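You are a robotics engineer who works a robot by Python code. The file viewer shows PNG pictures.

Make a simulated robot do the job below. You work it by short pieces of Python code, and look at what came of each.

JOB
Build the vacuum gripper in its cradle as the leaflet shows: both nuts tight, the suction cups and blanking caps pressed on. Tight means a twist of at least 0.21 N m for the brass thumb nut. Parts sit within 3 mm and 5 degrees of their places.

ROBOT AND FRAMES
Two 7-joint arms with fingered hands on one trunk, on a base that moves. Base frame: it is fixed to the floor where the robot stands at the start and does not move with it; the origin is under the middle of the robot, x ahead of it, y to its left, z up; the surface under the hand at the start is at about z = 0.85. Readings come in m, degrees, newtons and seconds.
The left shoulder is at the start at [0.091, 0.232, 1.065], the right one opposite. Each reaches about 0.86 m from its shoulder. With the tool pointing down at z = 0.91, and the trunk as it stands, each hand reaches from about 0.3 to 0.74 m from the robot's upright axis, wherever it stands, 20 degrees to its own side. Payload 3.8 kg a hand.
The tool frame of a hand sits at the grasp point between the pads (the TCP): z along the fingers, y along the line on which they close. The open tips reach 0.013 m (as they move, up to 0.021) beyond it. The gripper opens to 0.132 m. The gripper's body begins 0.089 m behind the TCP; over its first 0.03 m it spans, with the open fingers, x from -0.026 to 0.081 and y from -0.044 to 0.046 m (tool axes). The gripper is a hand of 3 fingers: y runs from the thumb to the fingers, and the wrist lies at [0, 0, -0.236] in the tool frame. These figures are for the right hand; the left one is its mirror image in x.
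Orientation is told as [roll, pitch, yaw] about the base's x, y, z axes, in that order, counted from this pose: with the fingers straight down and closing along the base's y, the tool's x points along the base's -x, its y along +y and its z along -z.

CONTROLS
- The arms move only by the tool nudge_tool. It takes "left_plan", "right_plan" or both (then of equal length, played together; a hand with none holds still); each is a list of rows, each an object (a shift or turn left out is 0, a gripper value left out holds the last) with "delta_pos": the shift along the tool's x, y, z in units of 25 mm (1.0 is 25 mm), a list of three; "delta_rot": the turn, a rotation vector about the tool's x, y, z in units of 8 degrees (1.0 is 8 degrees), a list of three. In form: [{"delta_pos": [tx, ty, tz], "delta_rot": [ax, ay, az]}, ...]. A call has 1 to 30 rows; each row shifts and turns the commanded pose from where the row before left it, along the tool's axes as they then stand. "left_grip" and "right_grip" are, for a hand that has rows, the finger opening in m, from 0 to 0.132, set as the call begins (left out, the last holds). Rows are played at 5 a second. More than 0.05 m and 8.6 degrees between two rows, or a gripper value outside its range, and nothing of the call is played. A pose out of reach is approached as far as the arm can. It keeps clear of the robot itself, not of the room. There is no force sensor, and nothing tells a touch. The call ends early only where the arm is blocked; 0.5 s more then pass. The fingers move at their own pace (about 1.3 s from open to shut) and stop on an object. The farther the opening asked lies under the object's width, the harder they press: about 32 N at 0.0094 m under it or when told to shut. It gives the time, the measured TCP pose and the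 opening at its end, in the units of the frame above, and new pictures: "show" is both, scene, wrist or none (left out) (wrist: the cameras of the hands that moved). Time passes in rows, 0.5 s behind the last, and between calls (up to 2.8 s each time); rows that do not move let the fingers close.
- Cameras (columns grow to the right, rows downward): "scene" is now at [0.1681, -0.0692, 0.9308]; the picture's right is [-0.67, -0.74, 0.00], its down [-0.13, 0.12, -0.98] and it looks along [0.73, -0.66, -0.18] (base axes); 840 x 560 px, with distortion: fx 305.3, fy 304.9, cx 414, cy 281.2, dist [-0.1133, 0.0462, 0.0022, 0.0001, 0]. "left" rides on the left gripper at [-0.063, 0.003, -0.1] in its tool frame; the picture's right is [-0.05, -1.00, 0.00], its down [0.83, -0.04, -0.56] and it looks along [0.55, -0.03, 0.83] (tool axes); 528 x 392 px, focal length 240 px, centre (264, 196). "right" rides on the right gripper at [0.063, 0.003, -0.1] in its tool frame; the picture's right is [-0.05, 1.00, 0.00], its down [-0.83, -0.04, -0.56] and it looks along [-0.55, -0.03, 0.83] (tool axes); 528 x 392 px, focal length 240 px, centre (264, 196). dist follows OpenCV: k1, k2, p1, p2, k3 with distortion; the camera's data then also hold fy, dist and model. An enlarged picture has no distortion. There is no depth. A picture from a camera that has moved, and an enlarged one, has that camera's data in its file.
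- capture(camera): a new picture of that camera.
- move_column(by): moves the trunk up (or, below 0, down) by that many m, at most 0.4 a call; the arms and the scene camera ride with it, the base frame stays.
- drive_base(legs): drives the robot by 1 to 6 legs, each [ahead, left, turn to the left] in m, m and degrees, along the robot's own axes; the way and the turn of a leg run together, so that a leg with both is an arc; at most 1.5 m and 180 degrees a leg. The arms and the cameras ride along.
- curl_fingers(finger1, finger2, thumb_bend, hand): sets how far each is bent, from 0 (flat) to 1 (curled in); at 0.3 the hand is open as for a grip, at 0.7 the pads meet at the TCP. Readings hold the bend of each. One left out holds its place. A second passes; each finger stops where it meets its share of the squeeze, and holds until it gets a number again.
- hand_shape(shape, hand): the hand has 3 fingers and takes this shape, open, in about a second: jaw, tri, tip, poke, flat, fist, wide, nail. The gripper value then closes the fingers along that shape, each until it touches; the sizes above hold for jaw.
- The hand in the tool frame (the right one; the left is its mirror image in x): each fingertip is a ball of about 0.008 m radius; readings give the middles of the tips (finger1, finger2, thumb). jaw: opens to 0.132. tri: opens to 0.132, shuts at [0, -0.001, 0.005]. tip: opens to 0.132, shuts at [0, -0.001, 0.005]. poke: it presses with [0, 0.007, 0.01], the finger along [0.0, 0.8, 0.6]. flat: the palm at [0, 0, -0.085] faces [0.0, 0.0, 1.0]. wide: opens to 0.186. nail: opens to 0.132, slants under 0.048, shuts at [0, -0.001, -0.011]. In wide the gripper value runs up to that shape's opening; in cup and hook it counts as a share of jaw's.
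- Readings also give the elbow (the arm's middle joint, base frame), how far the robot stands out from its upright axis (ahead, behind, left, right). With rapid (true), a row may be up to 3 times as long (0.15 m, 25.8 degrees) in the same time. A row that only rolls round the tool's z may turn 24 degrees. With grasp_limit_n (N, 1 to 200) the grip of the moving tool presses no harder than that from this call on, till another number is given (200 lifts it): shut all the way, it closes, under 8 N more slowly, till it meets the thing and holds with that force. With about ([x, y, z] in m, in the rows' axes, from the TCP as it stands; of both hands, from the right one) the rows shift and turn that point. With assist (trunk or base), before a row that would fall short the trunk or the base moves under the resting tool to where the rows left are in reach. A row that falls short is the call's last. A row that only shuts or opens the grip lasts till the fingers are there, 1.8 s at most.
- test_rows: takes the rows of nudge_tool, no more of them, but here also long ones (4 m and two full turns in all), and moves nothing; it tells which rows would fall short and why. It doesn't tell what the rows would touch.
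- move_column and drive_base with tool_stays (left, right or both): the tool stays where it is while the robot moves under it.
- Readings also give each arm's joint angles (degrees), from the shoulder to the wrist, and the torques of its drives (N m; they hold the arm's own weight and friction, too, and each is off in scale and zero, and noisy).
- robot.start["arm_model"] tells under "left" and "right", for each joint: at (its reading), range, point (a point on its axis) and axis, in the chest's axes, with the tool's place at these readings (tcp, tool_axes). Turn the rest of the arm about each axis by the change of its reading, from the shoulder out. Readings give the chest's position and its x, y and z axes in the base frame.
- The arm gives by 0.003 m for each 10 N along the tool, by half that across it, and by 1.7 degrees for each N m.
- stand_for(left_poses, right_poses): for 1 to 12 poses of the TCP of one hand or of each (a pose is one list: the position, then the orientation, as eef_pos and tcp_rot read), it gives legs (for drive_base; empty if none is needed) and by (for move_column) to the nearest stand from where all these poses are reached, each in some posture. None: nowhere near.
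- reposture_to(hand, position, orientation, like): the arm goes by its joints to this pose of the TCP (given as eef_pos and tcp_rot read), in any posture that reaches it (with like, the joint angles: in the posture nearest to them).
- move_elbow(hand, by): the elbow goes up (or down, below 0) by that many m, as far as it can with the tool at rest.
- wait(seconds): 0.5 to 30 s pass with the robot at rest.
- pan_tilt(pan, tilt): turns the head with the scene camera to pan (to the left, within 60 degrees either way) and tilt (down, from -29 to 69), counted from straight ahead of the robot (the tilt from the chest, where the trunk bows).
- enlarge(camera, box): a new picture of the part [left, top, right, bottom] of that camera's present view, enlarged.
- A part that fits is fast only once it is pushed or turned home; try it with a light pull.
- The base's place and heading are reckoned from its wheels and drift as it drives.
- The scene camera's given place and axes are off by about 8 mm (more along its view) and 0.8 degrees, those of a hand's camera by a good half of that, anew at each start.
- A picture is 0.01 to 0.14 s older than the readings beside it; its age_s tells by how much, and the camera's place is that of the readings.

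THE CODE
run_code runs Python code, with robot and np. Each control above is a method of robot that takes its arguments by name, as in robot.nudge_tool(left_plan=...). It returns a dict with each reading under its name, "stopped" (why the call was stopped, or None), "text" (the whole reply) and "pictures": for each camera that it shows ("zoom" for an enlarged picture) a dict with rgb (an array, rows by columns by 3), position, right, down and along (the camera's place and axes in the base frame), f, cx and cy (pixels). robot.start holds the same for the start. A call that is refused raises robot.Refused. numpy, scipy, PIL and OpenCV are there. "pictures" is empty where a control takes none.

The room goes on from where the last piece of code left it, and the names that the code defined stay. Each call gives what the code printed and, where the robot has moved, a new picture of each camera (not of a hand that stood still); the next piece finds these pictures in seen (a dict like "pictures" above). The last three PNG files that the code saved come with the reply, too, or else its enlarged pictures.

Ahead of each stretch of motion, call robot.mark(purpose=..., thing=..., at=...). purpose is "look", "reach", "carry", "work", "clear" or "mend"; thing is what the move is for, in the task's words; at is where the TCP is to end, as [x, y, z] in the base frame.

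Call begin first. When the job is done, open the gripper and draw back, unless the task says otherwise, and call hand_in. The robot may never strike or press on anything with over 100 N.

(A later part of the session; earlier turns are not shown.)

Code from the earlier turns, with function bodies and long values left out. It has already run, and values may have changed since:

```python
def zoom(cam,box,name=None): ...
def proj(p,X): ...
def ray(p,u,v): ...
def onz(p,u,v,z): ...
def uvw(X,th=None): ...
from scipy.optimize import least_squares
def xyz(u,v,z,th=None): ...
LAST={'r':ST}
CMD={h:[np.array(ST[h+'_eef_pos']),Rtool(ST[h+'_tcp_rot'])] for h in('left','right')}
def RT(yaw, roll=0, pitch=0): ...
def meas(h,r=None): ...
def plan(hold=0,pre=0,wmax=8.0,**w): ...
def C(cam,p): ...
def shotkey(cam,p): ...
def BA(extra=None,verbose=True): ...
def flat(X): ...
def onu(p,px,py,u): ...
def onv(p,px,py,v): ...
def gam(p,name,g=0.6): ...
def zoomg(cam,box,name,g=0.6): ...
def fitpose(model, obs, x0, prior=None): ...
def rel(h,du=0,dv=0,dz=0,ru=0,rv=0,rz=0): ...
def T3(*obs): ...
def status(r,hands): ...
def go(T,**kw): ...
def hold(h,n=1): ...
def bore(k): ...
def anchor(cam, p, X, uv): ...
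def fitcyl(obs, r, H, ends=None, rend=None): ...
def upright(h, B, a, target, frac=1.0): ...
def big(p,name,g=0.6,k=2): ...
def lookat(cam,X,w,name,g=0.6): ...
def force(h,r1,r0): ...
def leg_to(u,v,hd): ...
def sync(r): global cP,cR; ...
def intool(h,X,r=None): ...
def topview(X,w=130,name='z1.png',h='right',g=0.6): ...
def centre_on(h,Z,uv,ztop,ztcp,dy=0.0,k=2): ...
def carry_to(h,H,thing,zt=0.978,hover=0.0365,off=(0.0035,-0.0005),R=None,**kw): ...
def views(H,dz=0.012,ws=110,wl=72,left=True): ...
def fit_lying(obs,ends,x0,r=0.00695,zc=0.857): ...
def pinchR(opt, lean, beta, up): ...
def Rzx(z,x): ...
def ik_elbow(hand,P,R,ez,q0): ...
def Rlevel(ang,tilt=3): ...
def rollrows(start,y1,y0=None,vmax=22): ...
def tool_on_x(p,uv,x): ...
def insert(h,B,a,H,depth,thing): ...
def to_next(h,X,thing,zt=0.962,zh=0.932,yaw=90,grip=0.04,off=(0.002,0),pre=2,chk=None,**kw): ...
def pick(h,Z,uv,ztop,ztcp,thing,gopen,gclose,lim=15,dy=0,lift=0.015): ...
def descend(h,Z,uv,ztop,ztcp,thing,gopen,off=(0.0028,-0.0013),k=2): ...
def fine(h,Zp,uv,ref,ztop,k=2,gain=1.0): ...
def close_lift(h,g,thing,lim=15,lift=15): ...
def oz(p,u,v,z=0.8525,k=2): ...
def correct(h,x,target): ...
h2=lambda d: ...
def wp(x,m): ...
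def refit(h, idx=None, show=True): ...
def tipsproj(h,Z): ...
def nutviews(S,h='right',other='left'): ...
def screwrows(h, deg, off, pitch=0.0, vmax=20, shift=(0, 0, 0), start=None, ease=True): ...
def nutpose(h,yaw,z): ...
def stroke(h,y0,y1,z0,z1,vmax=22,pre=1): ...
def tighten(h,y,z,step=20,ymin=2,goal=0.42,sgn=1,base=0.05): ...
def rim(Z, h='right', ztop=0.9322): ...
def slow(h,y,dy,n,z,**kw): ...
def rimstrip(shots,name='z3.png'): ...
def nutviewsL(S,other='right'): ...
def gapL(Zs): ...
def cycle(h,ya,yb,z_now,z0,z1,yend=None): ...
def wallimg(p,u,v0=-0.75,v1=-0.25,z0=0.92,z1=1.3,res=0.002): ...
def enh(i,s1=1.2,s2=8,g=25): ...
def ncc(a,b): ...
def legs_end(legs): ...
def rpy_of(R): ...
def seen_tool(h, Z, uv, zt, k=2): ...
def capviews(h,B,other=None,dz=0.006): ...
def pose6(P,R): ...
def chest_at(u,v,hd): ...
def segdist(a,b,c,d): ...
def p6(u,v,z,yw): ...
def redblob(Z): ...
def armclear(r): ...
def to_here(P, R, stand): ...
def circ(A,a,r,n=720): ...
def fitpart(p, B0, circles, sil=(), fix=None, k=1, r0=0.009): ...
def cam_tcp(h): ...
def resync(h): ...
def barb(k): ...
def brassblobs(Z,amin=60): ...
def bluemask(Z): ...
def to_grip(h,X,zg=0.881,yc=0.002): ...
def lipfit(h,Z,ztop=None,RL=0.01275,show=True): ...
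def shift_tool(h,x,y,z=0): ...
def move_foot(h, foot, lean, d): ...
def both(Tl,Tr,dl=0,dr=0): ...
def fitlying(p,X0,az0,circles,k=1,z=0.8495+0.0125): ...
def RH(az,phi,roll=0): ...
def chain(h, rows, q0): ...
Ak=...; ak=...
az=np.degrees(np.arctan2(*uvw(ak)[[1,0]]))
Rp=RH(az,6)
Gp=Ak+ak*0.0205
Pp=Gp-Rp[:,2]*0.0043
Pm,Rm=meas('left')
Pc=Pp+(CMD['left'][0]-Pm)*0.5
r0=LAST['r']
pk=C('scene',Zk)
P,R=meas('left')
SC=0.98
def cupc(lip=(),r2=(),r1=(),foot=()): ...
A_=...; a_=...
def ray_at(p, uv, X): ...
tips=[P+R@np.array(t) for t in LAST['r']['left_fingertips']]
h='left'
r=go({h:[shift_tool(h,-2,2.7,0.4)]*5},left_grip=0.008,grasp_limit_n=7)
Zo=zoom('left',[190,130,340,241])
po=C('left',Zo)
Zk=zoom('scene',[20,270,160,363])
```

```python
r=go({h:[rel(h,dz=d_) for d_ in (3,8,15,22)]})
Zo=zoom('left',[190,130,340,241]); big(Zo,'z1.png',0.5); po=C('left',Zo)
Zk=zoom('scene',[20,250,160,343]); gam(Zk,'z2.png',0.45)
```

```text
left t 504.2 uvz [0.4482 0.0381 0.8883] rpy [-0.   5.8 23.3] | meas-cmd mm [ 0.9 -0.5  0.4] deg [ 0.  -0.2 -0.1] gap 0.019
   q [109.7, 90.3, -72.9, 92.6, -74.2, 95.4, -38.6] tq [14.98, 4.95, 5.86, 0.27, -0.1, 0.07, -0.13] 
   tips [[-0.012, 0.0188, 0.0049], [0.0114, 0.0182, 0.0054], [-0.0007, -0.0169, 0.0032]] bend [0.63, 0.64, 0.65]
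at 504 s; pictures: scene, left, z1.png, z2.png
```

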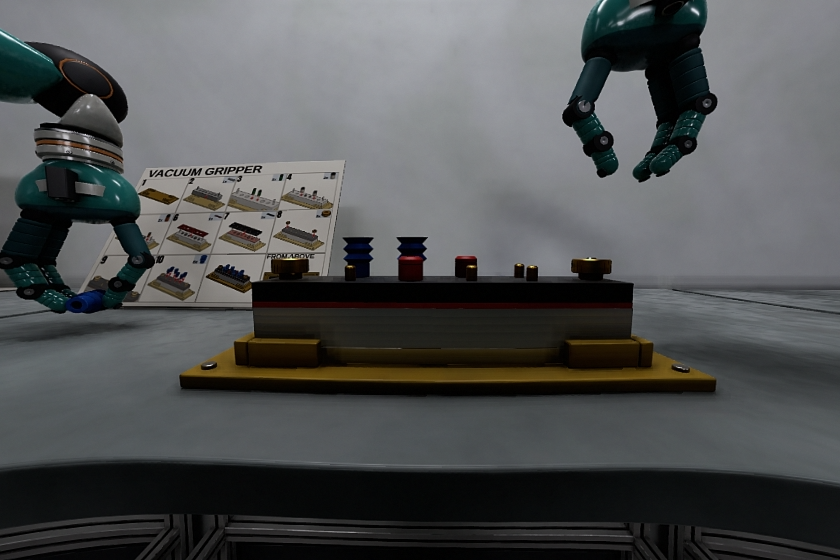

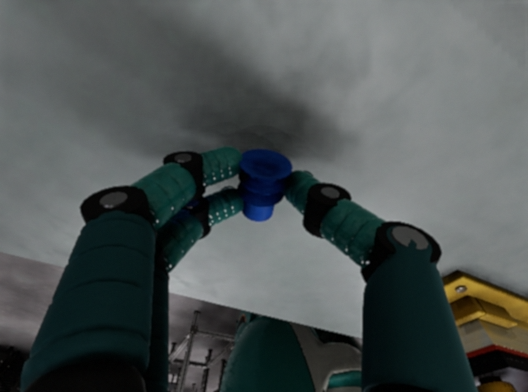

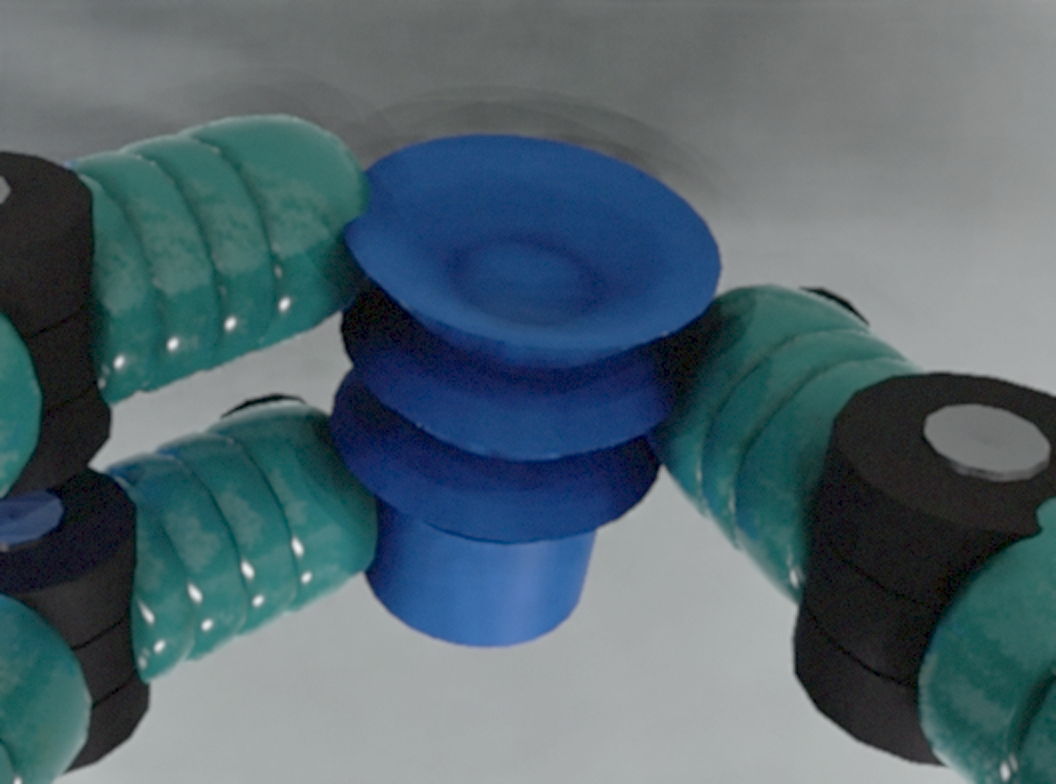

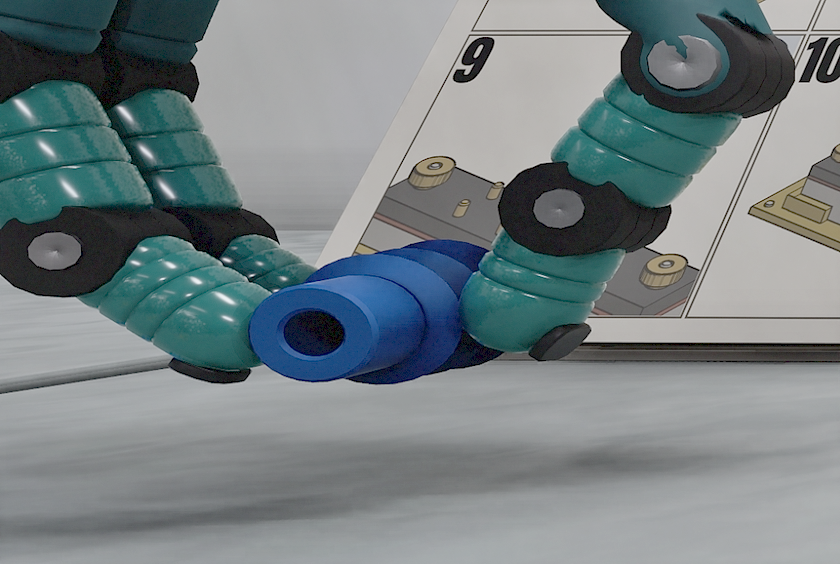

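```python
def fitfree(p,A0,a0,circles,k=2,sig=0.003):
    b1=np.cross(a0,[0.1,0.2,1]); b1/=np.linalg.norm(b1); b2=np.cross(a0,b1)
    def ax(x): a=a0+x[3]*b1+x[4]*b2; return A0+x[:3],a/np.linalg.norm(a)
    def f(x):
        A,a=ax(x); res=[]; e1=np.cross(a,b2);e1/=np.linalg.norm(e1);e2=np.cross(a,e1);t=np.linspace(0,2*np.pi,720)[:,None]
        for hgt,rad,pts in circles:
            if not len(pts): continue
            c=proj(p,A+a*hgt+rad*(np.cos(t)*e1+np.sin(t)*e2))*k
            for uv in pts:
                d=np.linalg.norm(c-uv,axis=1); i=min(d.argmin(),len(c)-2); t_=c[i+1]-c[i]; t_/=np.linalg.norm(t_); e=np.array(uv)-c[i]; res.append(t_[0]*e[1]-t_[1]*e[0])
        return np.r_[res,x[:3]/sig]
    o=least_squares(f,np.zeros(5),x_scale=[.001]*3+[.03]*2); print('rms',np.sqrt((o.fun**2).mean()).round(2)); return ax(o.x)
P,R=meas(h)
A_,a_=fitfree(po,P+R@[0.020,0.003,0.006],R@np.array([-0.99,-0.1,-0.1]),cupc([(721,265),(505,133),(560,340),(420,144),(640,165),(680,321),(400,286)],[(341,325),(520,458),(420,430),(630,443)],[(330,425),(505,541),(400,508),(630,507)],[(490,646),(368,580),(583,590),(420,628),(555,628)]))
ft=R.T@(A_-P); at=R.T@a_; print('foot',(ft*1000).round(1),'axis',at.round(3))
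def lowest(Pq,Rq):
    pts={'neck finger':(np.array([0.012,0.0182,0.0054]),0.008),'nail':(np.array([0.017,0.024,0.0155]),0.0),'knuckle1':(np.array([0.0215,0.036,-0.012]),0),'k1b':(np.array([0.0215,0.043,-0.006]),0),'knuckle2':(np.array([0.023,0.058,-0.04]),0),'box':(np.array([0.043,0.012,-0.106]),0),'palm':(np.array([0.028,0.04,-0.089]),0),'wrist':(np.array([0,0,-0.236]),0.04)}
    return {k:round(((Pq+Rq@v)[2]-rad-0.8495)*1000,1) for k,(v,rad) in pts.items()}
def standpose(spot,az,phi,roll,gap):
    Rq=RH(az,phi,roll); aw=Rq@at; tilt=np.arccos(aw[2]); F=xyz(spot[0],spot[1],0.8495+gap+0.0088*np.sin(tilt)); return F-Rq@ft,Rq,np.degrees(tilt)
for phi in(-75,-78):
  for roll in(-6,-3,0,3,6):
    Pq,Rq,tl=standpose((0.46,-0.01),-32,phi,roll,0); print(phi,roll,'tilt %.1f'%tl,lowest(Pq,Rq))
```

```text
rms 2.6
foot [20.1  1.5  6.8] axis [-0.989 -0.091 -0.12 ]
-75 -6 tilt 8.1 {'neck finger': np.float64(-0.3), 'nail': np.float64(-0.3), 'knuckle1': np.float64(1.3), 'k1b': np.float64(-0.9), 'knuckle2': np.float64(4.9), 'box': np.float64(7.4), 'palm': np.float64(14.6), 'wrist': np.float64(43.6)}
-75 -3 tilt 8.4 {'neck finger': np.float64(0.7), 'nail': np.float64(0.9), 'knuckle1': np.float64(3.1), 'k1b': np.float64(1.2), 'knuckle2': np.float64(7.8), 'box': np.float64(7.9), 'palm': np.float64(16.5), 'wrist': np.float64(43.6)}
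-75 0 tilt 9.6 {'neck finger': np.float64(1.7), 'nail': np.float64(2.2), 'knuckle1': np.float64(5.0), 'k1b': np.float64(3.5), 'knuckle2': np.float64(10.8), 'box': np.float64(8.6), 'palm': np.float64(18.7), 'wrist': np.float64(43.8)}
-75 3 tilt 11.5 {'neck finger': np.float64(2.8), 'nail': np.float64(3.7), 'knuckle1': np.float64(7.0), 'k1b': np.float64(5.8), 'knuckle2': np.float64(14.0), 'box': np.float64(9.4), 'palm': np.float64(20.9), 'wrist': np.float64(43.9)}
-75 6 tilt 13.7 {'neck finger': np.float64(4.0), 'nail': np.float64(5.1), 'knuckle1': np.float64(9.1), 'k1b': np.float64(8.3), 'knuckle2': np.float64(17.2), 'box': np.float64(10.4), 'palm': np.float64(23.2), 'wrist': np.float64(44.1)}
-78 -6 tilt 5.2 {'neck finger': np.float64(-0.7), 'nail': np.float64(-0.3), 'knuckle1': np.float64(-0.2), 'k1b': np.float64(-2.1), 'knuckle2': np.float64(2.0), 'box': np.float64(0.9), 'palm': np.float64(9.1), 'wrist': np.float64(31.0)}
-78 -3 tilt 5.6 {'neck finger': np.float64(0.2), 'nail': np.float64(1.0), 'knuckle1': np.float64(1.7), 'k1b': np.float64(0.1), 'knuckle2': np.float64(4.9), 'box': np.float64(1.4), 'palm': np.float64(11.1), 'wrist': np.float64(31.1)}
-78 0 tilt 7.3 {'neck finger': np.float64(1.4), 'nail': np.float64(2.4), 'knuckle1': np.float64(3.7), 'k1b': np.float64(2.4), 'knuckle2': np.float64(8.0), 'box': np.float64(2.2), 'palm': np.float64(13.3), 'wrist': np.float64(31.3)}
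-78 3 tilt 9.6 {'neck finger': np.float64(2.6), 'nail': np.float64(3.9), 'knuckle1': np.float64(5.8), 'k1b': np.float64(4.9), 'knuckle2': np.float64(11.3), 'box': np.float64(3.1), 'palm': np.float64(15.7), 'wrist': np.float64(31.5)}
-78 6 tilt 12.2 {'neck finger': np.float64(3.8), 'nail': np.float64(5.4), 'knuckle1': np.float64(8.0), 'k1b': np.float64(7.4), 'knuckle2': np.float64(14.6), 'box': np.float64(4.1), 'palm': np.float64(18.1), 'wrist': np.float64(31.8)}
at 504 s; pictures: none, as the robot has not moved
```

```python
spot=(0.46,-0.01); Pq,Rq,tl=standpose(spot,-32,-76.5,-2,0.012); print(tl,lowest(Pq,Rq))
robot.mark(purpose='mend',thing='stand the third suction cup on its neck',at=(Pq-[0,0,0.012]).tolist())
T=plan(left=[(Pq+[0,0,0.03]+xyz(0,0.02,0),RH(-4,-36),0.03,0.01),(Pq+[0,0,0.015],Rq,0.03,0.006),(Pq,Rq,0.006,0)],wmax=7)
print(len(T['left']),[min(lowest(*t).values()) for t in T['left']])
r=go(T); print(uvw(r['left_elbow']))
Zk=lookat('scene',np.array([0.44,0.0,0.885]),170,'z1.png',0.45); pk=C('scene',Zk)
Zo=zoom('left',[190,130,340,241]); big(Zo,'z2.png',0.5); po=C('left',Zo)
```

```text
7.341157946203006 {'neck finger': np.float64(12.8), 'nail': np.float64(13.4), 'knuckle1': np.float64(15.0), 'k1b': np.float64(13.4), 'knuckle2': np.float64(19.3), 'box': np.float64(16.9), 'palm': np.float64(26.5), 'wrist': np.float64(49.4)}
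19 [np.float64(25.0), np.float64(25.5), np.float64(26.6), np.float64(28.3), np.float64(30.3), np.float64(32.7), np.float64(35.5), np.float64(38.6), np.float64(40.3), np.float64(38.4), np.float64(35.7), np.float64(33.5), np.float64(31.6), np.float64(30.1), np.float64(29.1), np.float64(28.2), np.float64(23.4), np.float64(17.4), np.float64(12.8)]
left t 508.7 uvz [ 0.4584 -0.0107  0.8835] rpy [ -9.4 -76.3 -22.3] | meas-cmd mm [ 0.4 -1.1 -0.3] deg [-0.   0.  -0.3] gap 0.019
   q [144.4, 121.4, -147.9, 122.9, -112.9, -17.7, -76.4] tq [4.9, -3.92, 5.49, 2.22, -0.2, -1.05, -0.01] 
   tips [[-0.012, 0.0188, 0.0049], [0.0114, 0.0182, 0.0054], [-0.0007, -0.0169, 0.0032]] bend [0.64, 0.64, 0.65]
[0.0276 0.2052 1.0963]
at 509 s; pictures: scene, left, z1.png, z2.png
```

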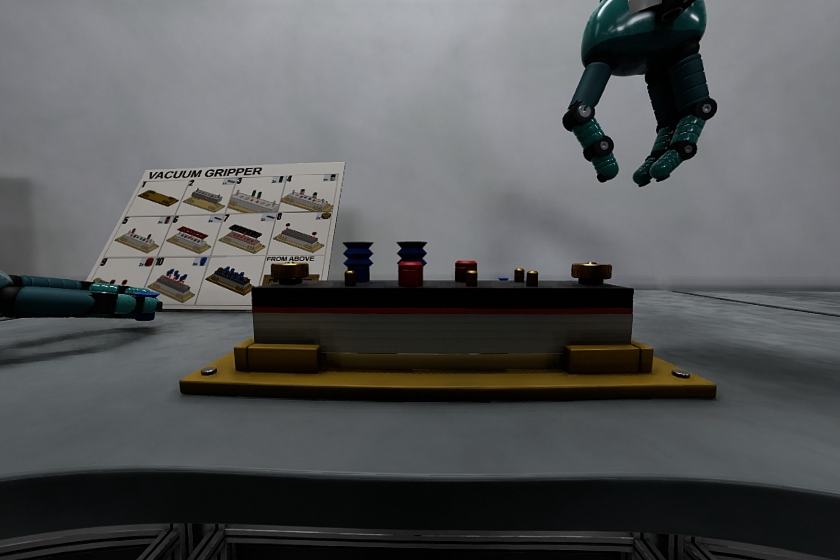

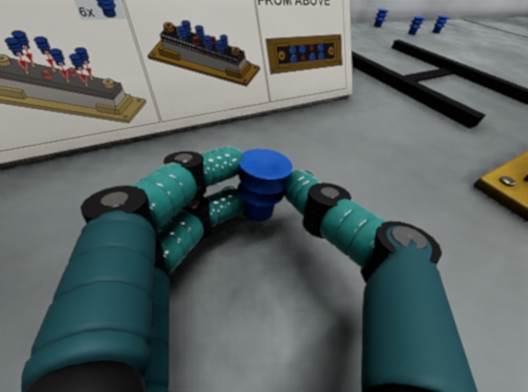

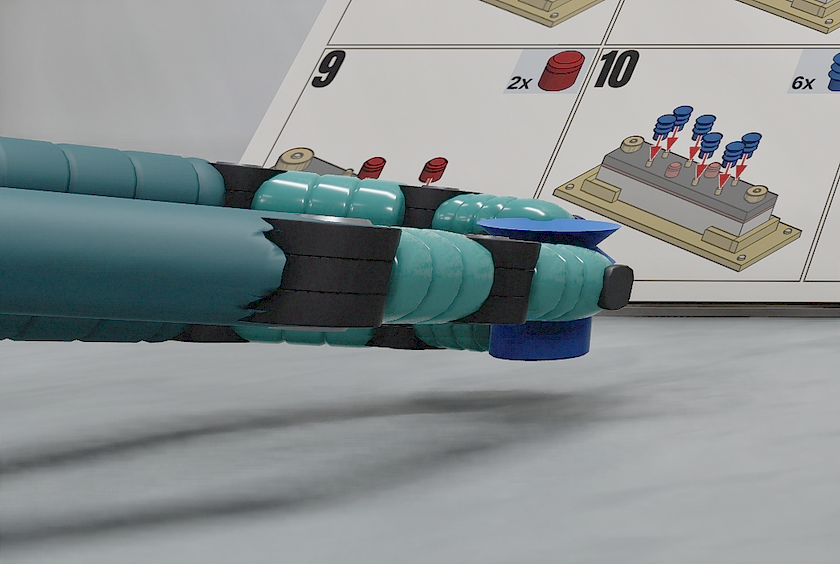

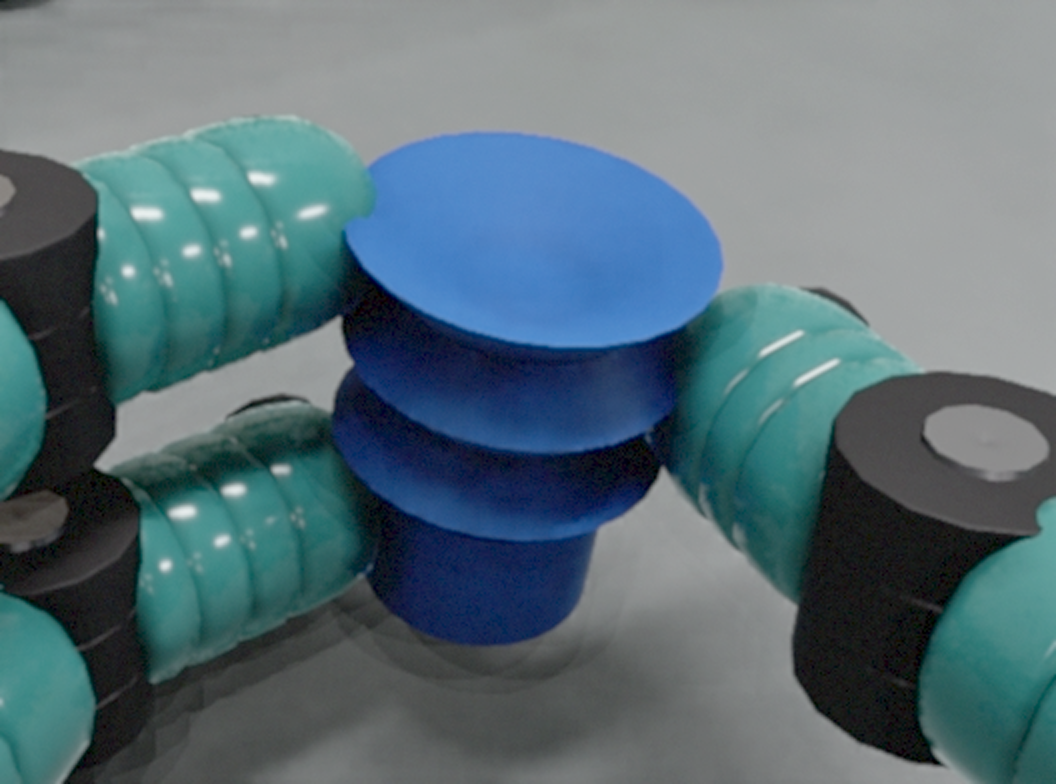

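```python
P,R=meas(h); F=P+R@ft; print('foot z by scene',ray_at(pk,(540,352),F)[2],'by pose',F[2])
r0=LAST['r']
r=go({h:[rel(h,dz=-d_) for d_ in (3,6,8.5,10.5,11.8)]}); print(force(h,r,r0))
Zk=lookat('scene',np.array([0.44,0.0,0.875]),110,'z1.png',0.45); pk=C('scene',Zk)
Zo=zoom('left',[190,130,340,241]); big(Zo,'z2.png',0.5); po=C('left',Zo)
```

```text
foot z by scene 0.8641087815042257 by pose 0.8622907653328501
left t 510.0 uvz [ 0.46   -0.0102  0.8734] rpy [ -9.6 -76.2 -22.2] | meas-cmd mm [ 2.1 -0.6  1.4] deg [ 0.1  0.1 -0.3] gap 0.019
   q [134.8, 117.5, -142.3, 122.8, -105.4, -22.9, -82.7] tq [5.31, -2.76, 4.64, 1.67, -0.1, -1.23, -0.16] 
   tips [[-0.012, 0.0188, 0.0049], [0.0114, 0.0182, 0.0054], [-0.0007, -0.0169, 0.0032]] bend [0.64, 0.64, 0.65]
[-3.8  3.   1.7]
at 510 s; pictures: scene, left, z1.png, z2.png
```

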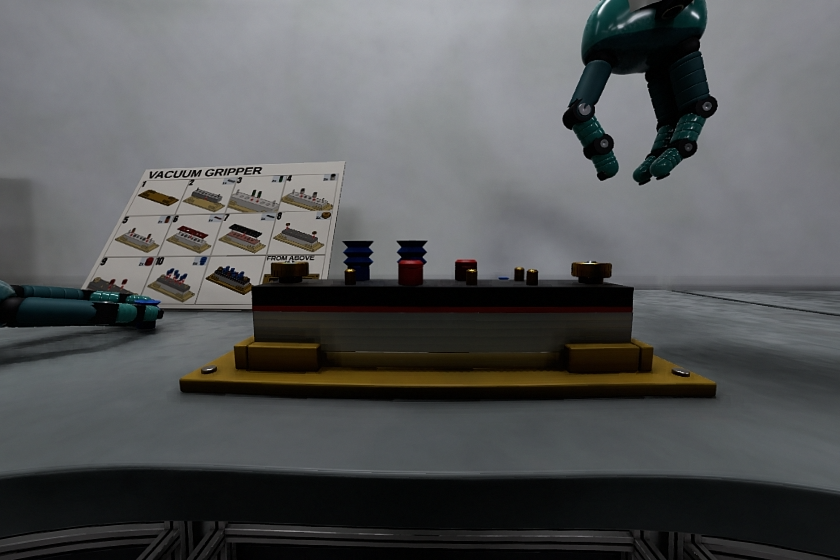

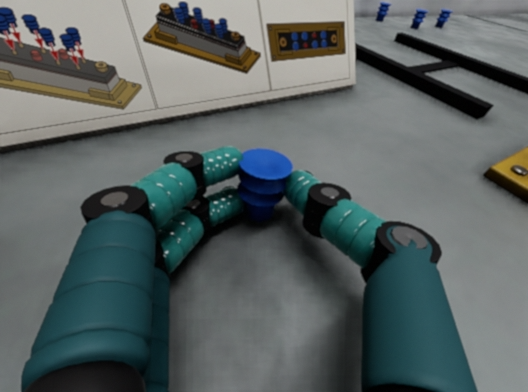

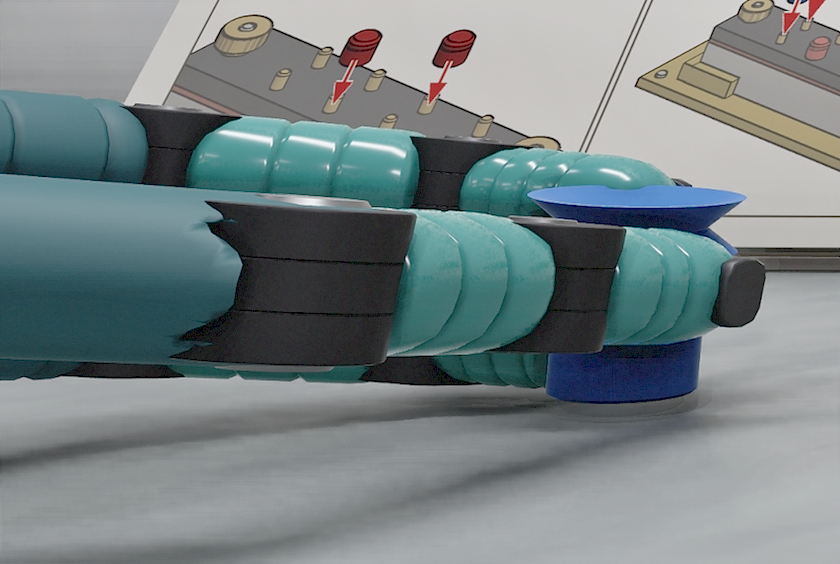

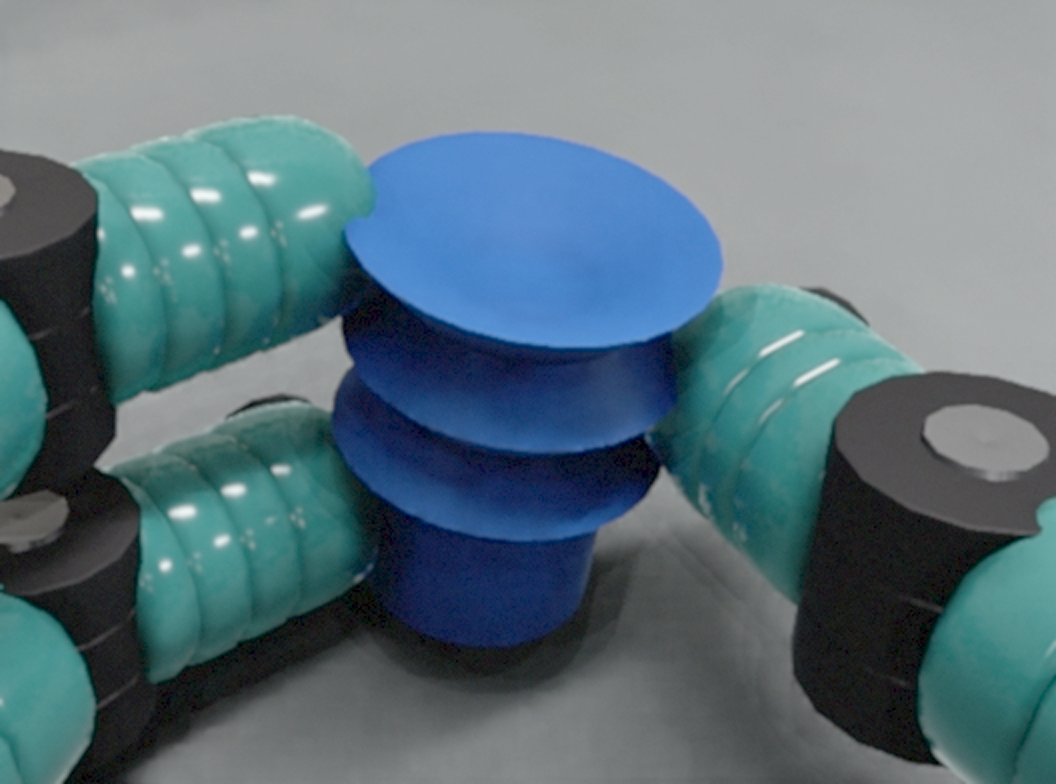

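```python
P,R=meas(h); F=P+R@ft; zf=ray_at(pk,(622,390),F)[2]; print('foot z by scene',zf,'by pose',F[2])
dz_=np.clip(((zf+F[2])/2-0.8495-0.001)*1000,1,3.2); print(dz_)
r0=LAST['r']
r=go({h:[rel(h,dz=-dz_/2),rel(h,dz=-dz_)]}); print(force(h,r,r0))
Zk=lookat('scene',np.array([0.44,0.0,0.875]),110,'z1.png',0.45); pk=C('scene',Zk)
Zo=zoom('left',[190,130,340,241]); big(Zo,'z2.png',0.5); po=C('left',Zo)
```

```text
foot z by scene 0.8529618364883669 by pose 0.852187006722669
2.074421605517963
left t 510.8 uvz [ 0.4593 -0.0104  0.8711] rpy [ -9.6 -76.2 -22.2] | meas-cmd mm [ 1.4 -0.8  1.1] deg [ 0.1  0.1 -0.3] gap 0.019
   q [131.5, 116.1, -140.3, 122.5, -103.7, -24.6, -83.9] tq [6.01, -1.43, 4.41, 1.22, -0.14, -0.95, -0.07] 
   tips [[-0.012, 0.0188, 0.0049], [0.0119, 0.0169, 0.005], [-0.0007, -0.0169, 0.0032]] bend [0.64, 0.64, 0.65]
[-0.7  1.4 -0.1]
at 511 s; pictures: scene, z1.png, z2.png
```

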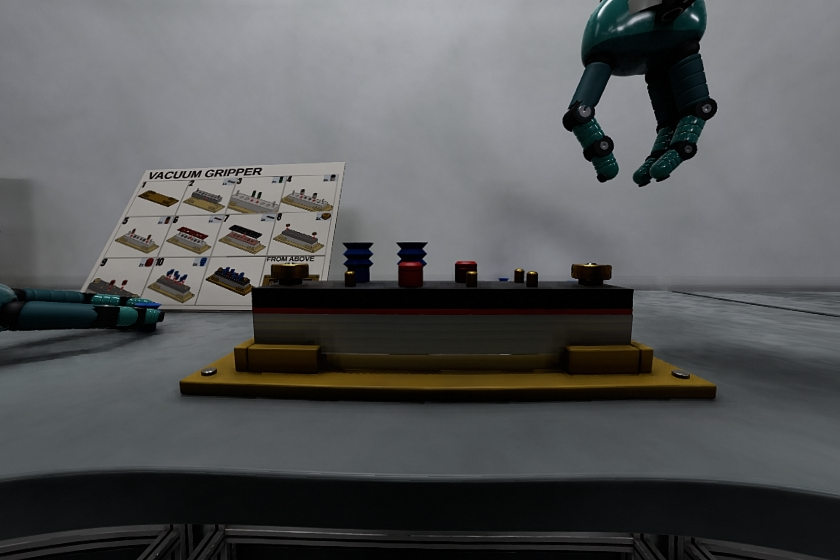

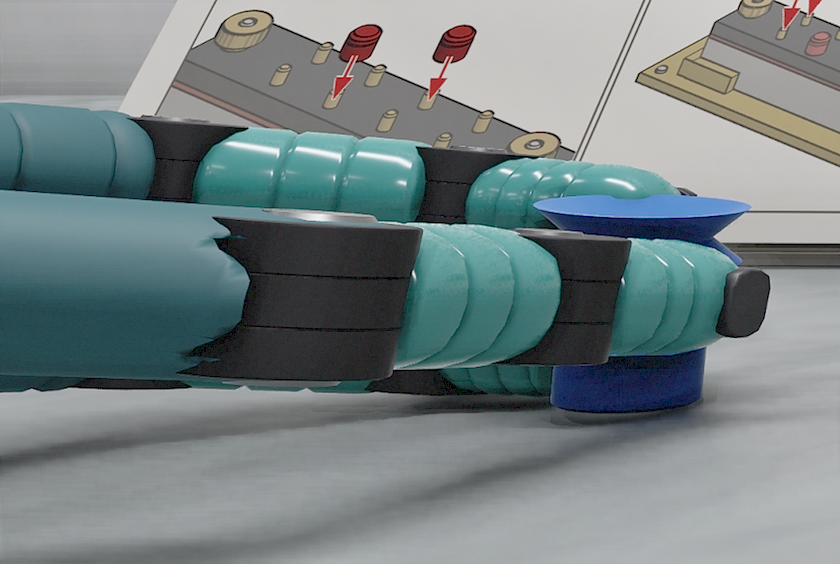

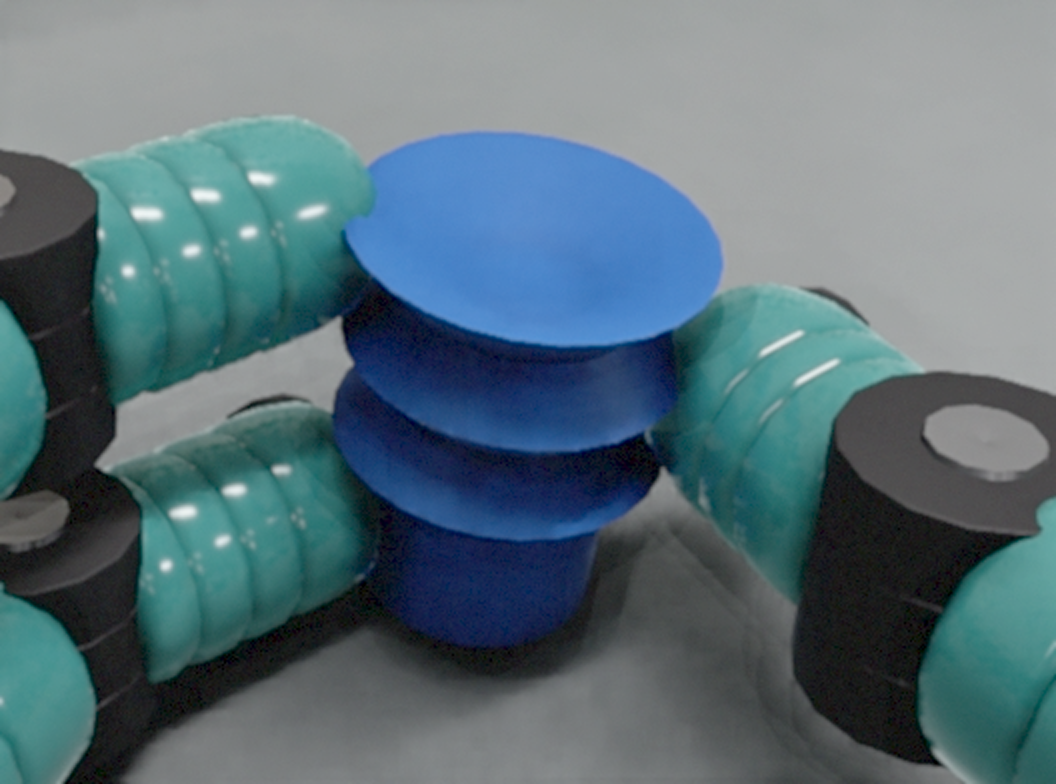

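```python
r=go(hold(h,2),left_grip=0.036,grasp_limit_n=200)
Zk=lookat('scene',np.array([0.44,0.0,0.875]),110,'z1.png',0.45); pk=C('scene',Zk)
Zo=zoom('left',[190,130,340,241]); big(Zo,'z2.png',0.5); po=C('left',Zo)
```

```text
left t 512.5 uvz [ 0.4592 -0.0101  0.8712] rpy [ -9.4 -76.2 -22.4] | meas-cmd mm [ 1.3 -0.5  1.2] deg [ 0.1  0.1 -0.3] gap 0.0356
   q [131.5, 116.2, -140.3, 122.5, -103.7, -24.5, -84.0] tq [4.79, -1.32, 4.99, 1.97, -0.15, -0.73, -0.05] 
   tips [[-0.0115, 0.0263, 0.0066], [0.0129, 0.0288, 0.0061], [-0.0003, -0.0271, 0.0047]] bend [0.59, 0.57, 0.6]
at 512 s; pictures: scene, left, z1.png, z2.png
```

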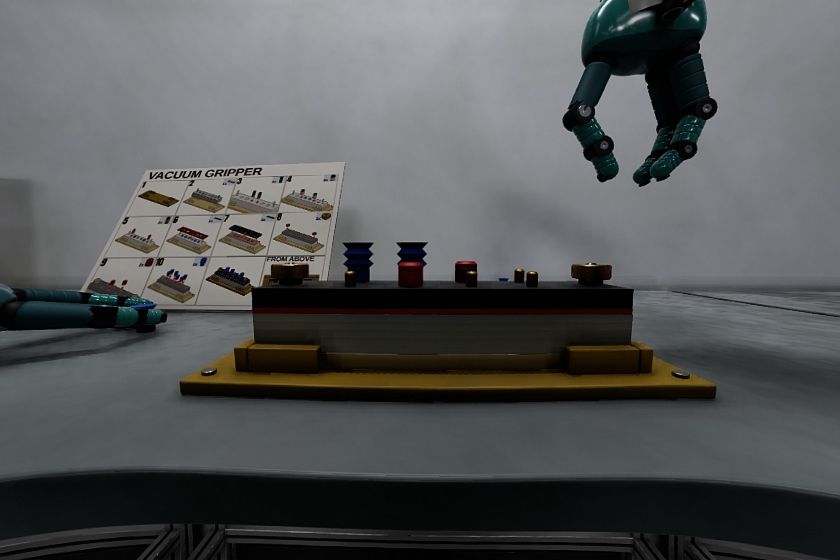

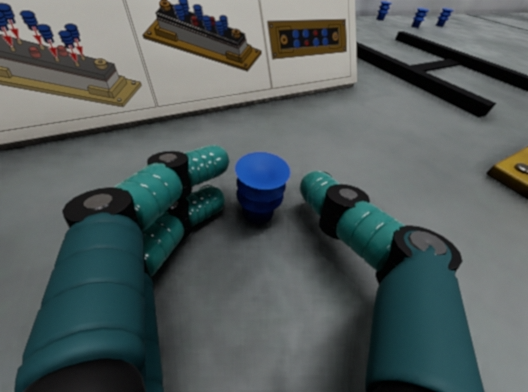

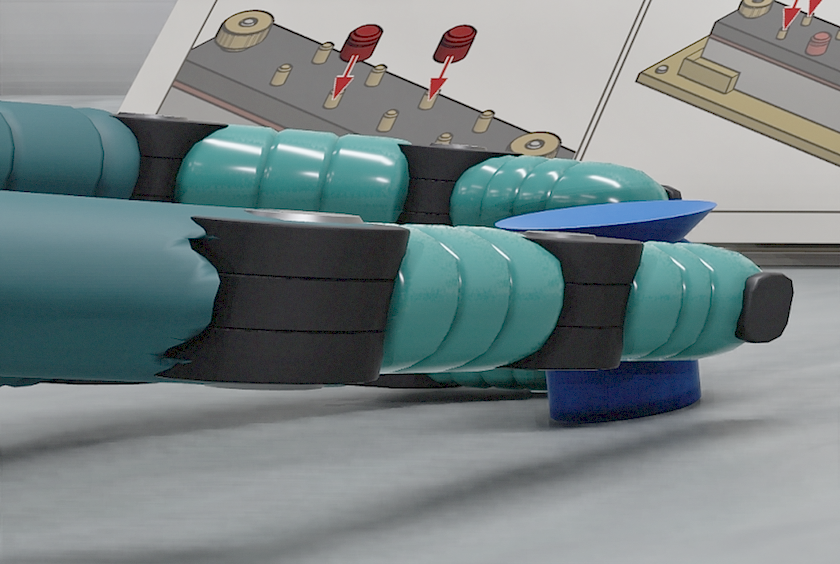

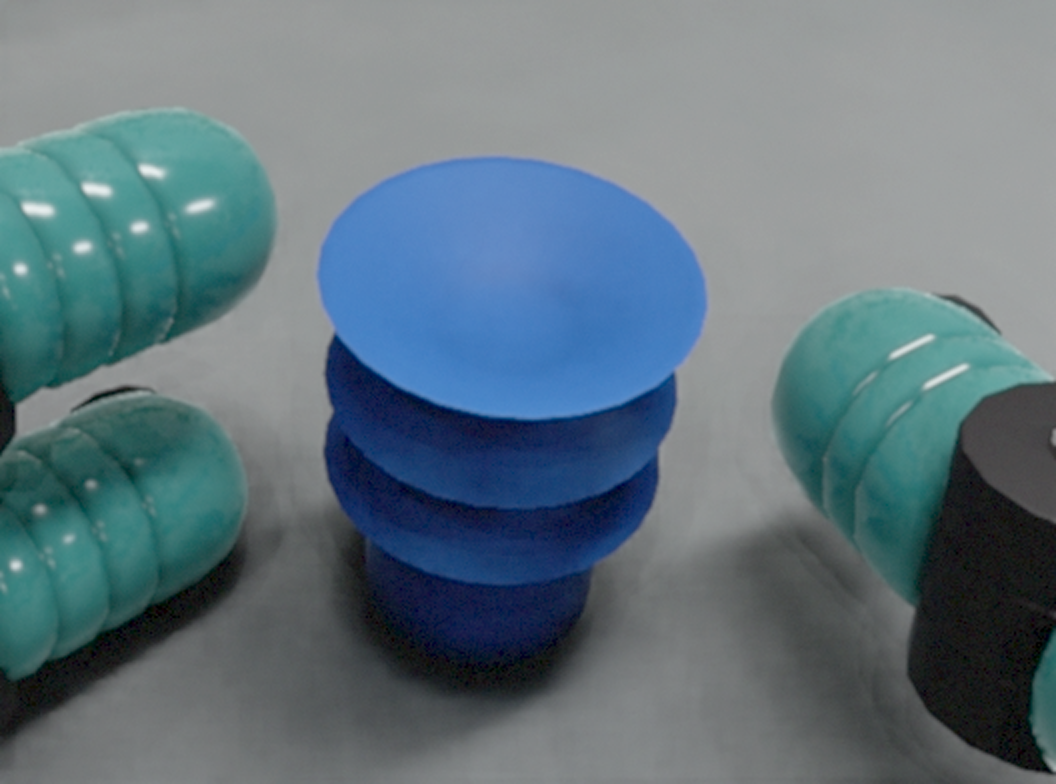

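```python
P,R=meas(h)
A_,a_=fitfree(po,P+R@ft,np.array([0,0,1.]),cupc([(318,272),(707,295),(500,156),(525,419),(380,183),(640,196),(400,391),(650,385)],[(326,370),(676,395),(510,508)],[(325,452),(659,480),(500,584)],[(480,663),(367,580),(588,590)]))
print(uvw(A_),uvw(a_))
cL_=A_+[0,0,0.0323]; cL_[2]=0.882
robot.mark(purpose='mend',thing='grip the third suction cup from above',at=cL_.tolist())
Pc,Rc_=CMD[h]
T=plan(left=[(Pc+[0,0,0.048]+Rc_[:,1]*0.001,Rc_,0.015,0.008),(cL_+[0,0,0.055],RH(-10,-38),0.03,0.008),(cL_+[0,0,0.04]+xyz(0,-0.001,0),RT(0),0.03,0.004),(cL_+[0,0,0.03]+xyz(0,-0.001,0),RT(0),0.01,0)],wmax=7.5)
print(len(T['left']),np.array([np.r_[uvw(p),min(lowest(p,R_).values())] for p,R_ in T['left']]).round(3))
r=go(T)
ZL=zoom('left',[178,110,348,236]); big(ZL,'z1.png',0.6); XL=lipfit('left',ZL,0.882)
```

```text
rms 1.75
[ 0.4632 -0.0125  0.8511] [-0.0164  0.0181  0.9997]
17 [[ 0.458 -0.009  0.877  5.9  ]
 [ 0.458 -0.009  0.892 20.8  ]
 [ 0.458 -0.009  0.907 35.8  ]
 [ 0.459 -0.009  0.918 47.1  ]
 [ 0.459 -0.009  0.921 49.4  ]
 [ 0.46  -0.01   0.925 51.7  ]
 [ 0.461 -0.011  0.928 54.5  ]
 [ 0.462 -0.011  0.931 57.8  ]
 [ 0.463 -0.012  0.934 61.5  ]
 [ 0.463 -0.013  0.936 63.8  ]
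 [ 0.463 -0.013  0.934 61.9  ]
 [ 0.463 -0.013  0.931 60.1  ]
 [ 0.463 -0.013  0.928 58.7  ]
 [ 0.463 -0.013  0.925 57.7  ]
 [ 0.463 -0.013  0.923 57.2  ]
 [ 0.463 -0.014  0.918 53.4  ]
 [ 0.463 -0.014  0.912 47.   ]]
left t 516.3 uvz [ 0.4636 -0.0144  0.9116] rpy [-0.1  0.   0.1] | meas-cmd mm [ 0.3 -0.9 -0.4] deg [ 0.1 -0.  -0.1] gap 0.0347
   q [142.8, 85.9, -110.5, 97.7, -68.7, 82.4, -55.5] tq [14.54, -0.58, 5.47, -0.17, -0.19, -0.12, -0.02] 
   tips [[-0.0115, 0.0263, 0.0066], [0.0125, 0.0259, 0.0059], [-0.0003, -0.0271, 0.0047]] bend [0.59, 0.59, 0.6]
left lip at given z [ 0.4622 -0.0119  0.882 ] radius 12.76 tool [ 1.3  2.6 29.6] | by size [ 0.4623 -0.0119  0.8821] tool [ 1.3  2.6 29.5] inl 1.00
at 516 s; pictures: scene, left, z1.png
```

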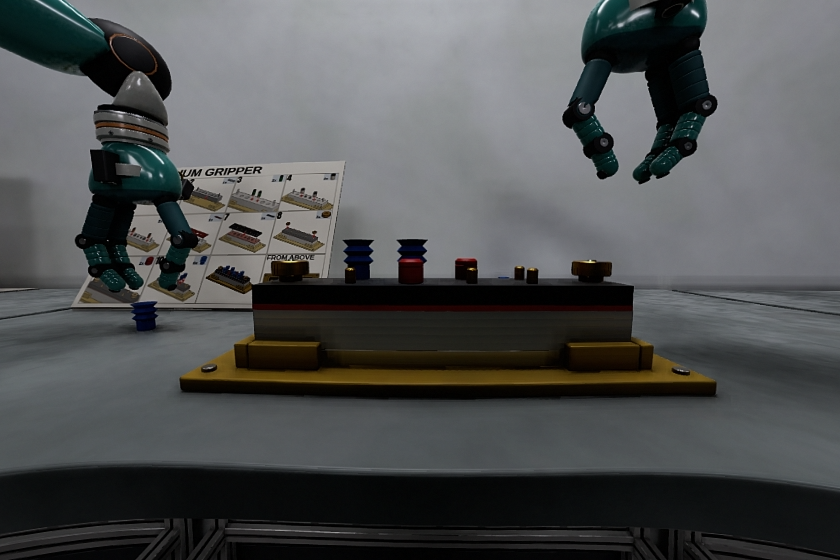

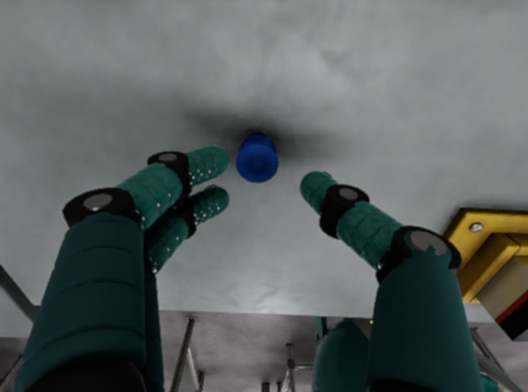

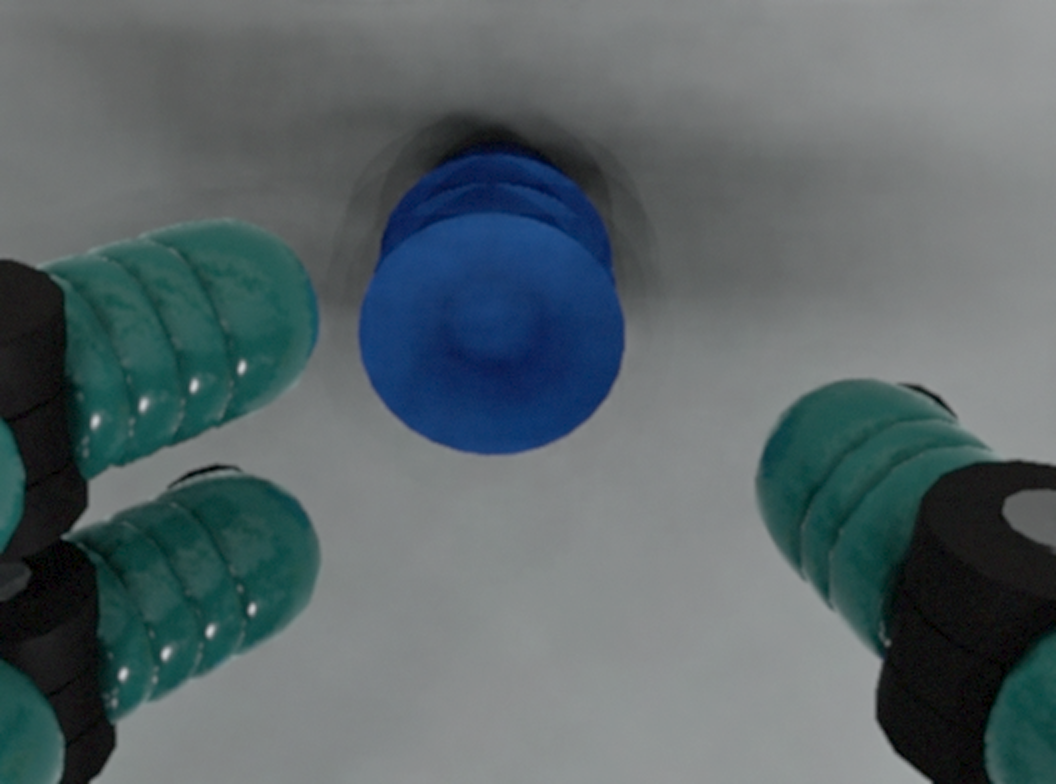

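```python
def to_grip(h,X,zg=0.878,yc=0.001):
    P,R=meas(h); d=X-R[:,1]*yc-P; d[2]=zg-P[2]; Pc,Rc_=CMD[h]
    return [(Pc+[d[0],d[1],d[2]*0.35],Rc_,0.012,0.004),(Pc+d,Rc_,0.010,0)]
r=go(plan(left=to_grip('left',XL[0])))
ZL=zoom('left',[178,110,348,256]); big(ZL,'z1.png',0.6); XL=lipfit('left',ZL,0.882)
Zk=lookat('scene',np.array([0.462,-0.012,0.875]),110,'z2.png',0.45)
```

```text
left t 517.5 uvz [ 0.4646 -0.0121  0.8787] rpy [-0.1  0.   0.1] | meas-cmd mm [ 2.7 -0.2  0.3] deg [ 0.1 -0.  -0.1] gap 0.0347
   q [138.9, 86.0, -111.0, 99.2, -70.8, 78.1, -54.9] tq [14.99, -0.91, 5.49, -0.15, -0.23, -0.18, -0.04] 
   tips [[-0.0115, 0.0263, 0.0066], [0.0125, 0.0259, 0.0059], [-0.0003, -0.0271, 0.0047]] bend [0.59, 0.59, 0.6]
left lip at given z [ 0.4633 -0.0101  0.882 ] radius 12.72 tool [ 1.4  2.  -3.3] | by size [ 0.4631 -0.0101  0.8818] tool [ 1.5  2.  -3.1] inl 1.00
at 518 s; pictures: scene, left, z1.png, z2.png
```

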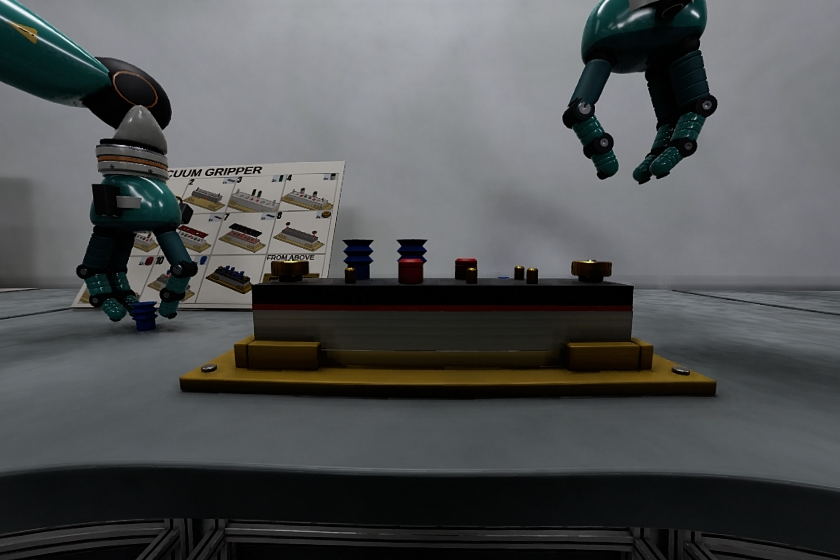

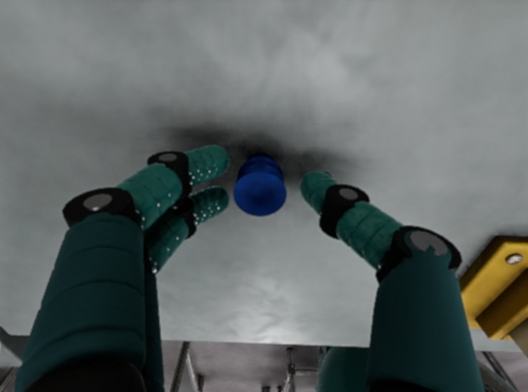

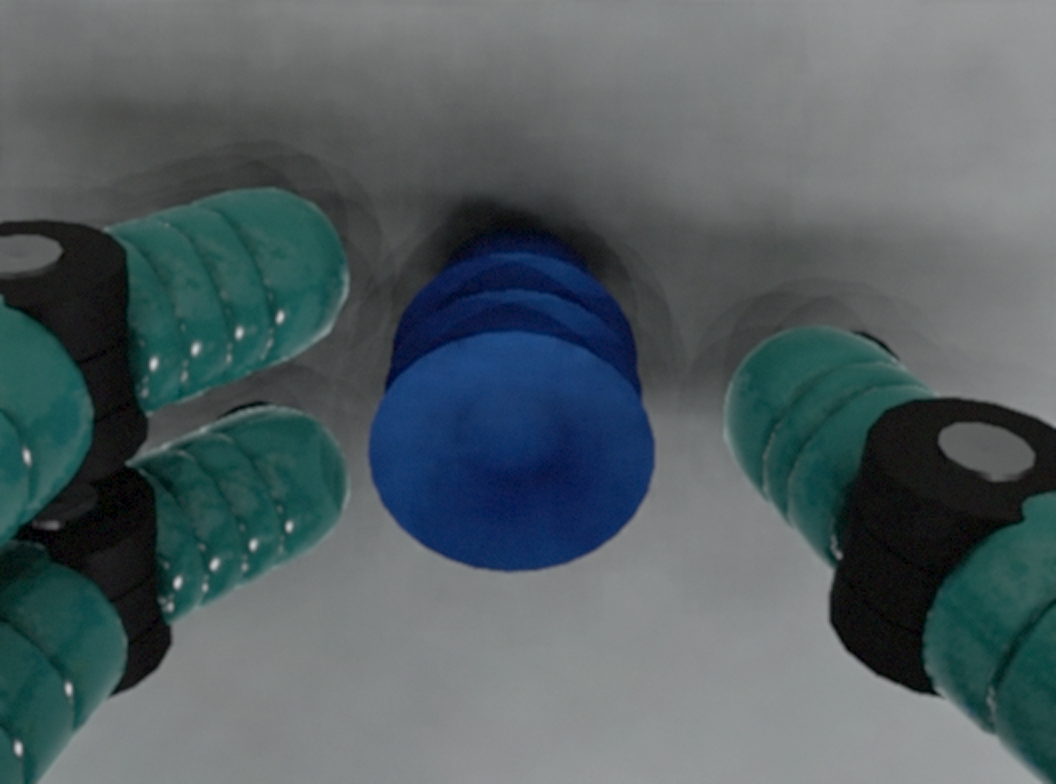

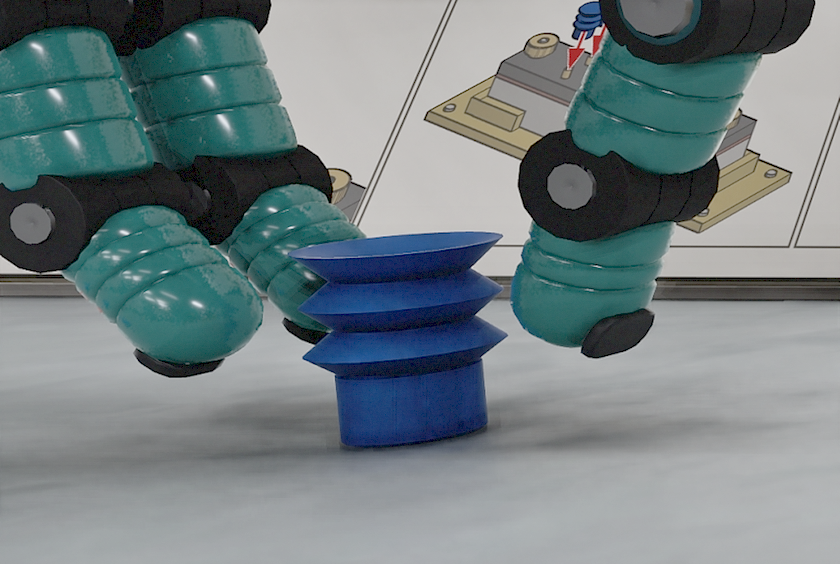

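```python
r=go({h:[shift_tool(h,1.0,0.8,0)]*4},left_grip=0.008,grasp_limit_n=8)
ZL=zoom('left',[178,110,348,256]); big(ZL,'z1.png',0.6)
robot.mark(purpose='carry',thing='third suction cup to near barb 1',at=(xyz(*barb('N1'))+[0,0,0.018]).tolist())
r=go({h:[rel(h,dz=d_) for d_ in (3,9,17,26)]})
ZL=zoom('left',[178,110,348,256]); big(ZL,'z2.png',0.6)
Zk=lookat('scene',np.array([0.462,-0.012,0.895]),110,'z3.png',0.45)
```

```text
left t 518.5 uvz [ 0.4629 -0.0109  0.8784] rpy [-0.1  0.   0.1] | meas-cmd mm [ 2.   0.2 -0. ] deg [ 0.1 -0.  -0.1] gap 0.0175
   q [138.9, 86.3, -110.9, 99.5, -70.9, 78.2, -54.9] tq [15.47, -0.08, 5.53, -0.28, -0.17, -0.04, -0.06] 
   tips [[-0.0119, 0.0167, 0.0047], [0.0122, 0.0174, 0.0055], [0.0001, -0.0169, 0.0042]] bend [0.65, 0.65, 0.65]
left t 519.8 uvz [ 0.4607 -0.0115  0.9041] rpy [-0.1  0.   0.1] | meas-cmd mm [-0.2 -0.4 -0.3] deg [ 0.1 -0.  -0.1] gap 0.0173
   q [141.0, 86.8, -109.2, 98.7, -69.7, 82.0, -55.1] tq [15.01, -1.44, 5.25, -0.75, -0.15, -0.08, -0.1] 
   tips [[-0.0119, 0.0167, 0.0047], [0.0122, 0.0174, 0.0055], [0.0001, -0.0169, 0.0042]] bend [0.65, 0.65, 0.65]
at 520 s; pictures: scene, left, z1.png, z2.png, z3.png
```

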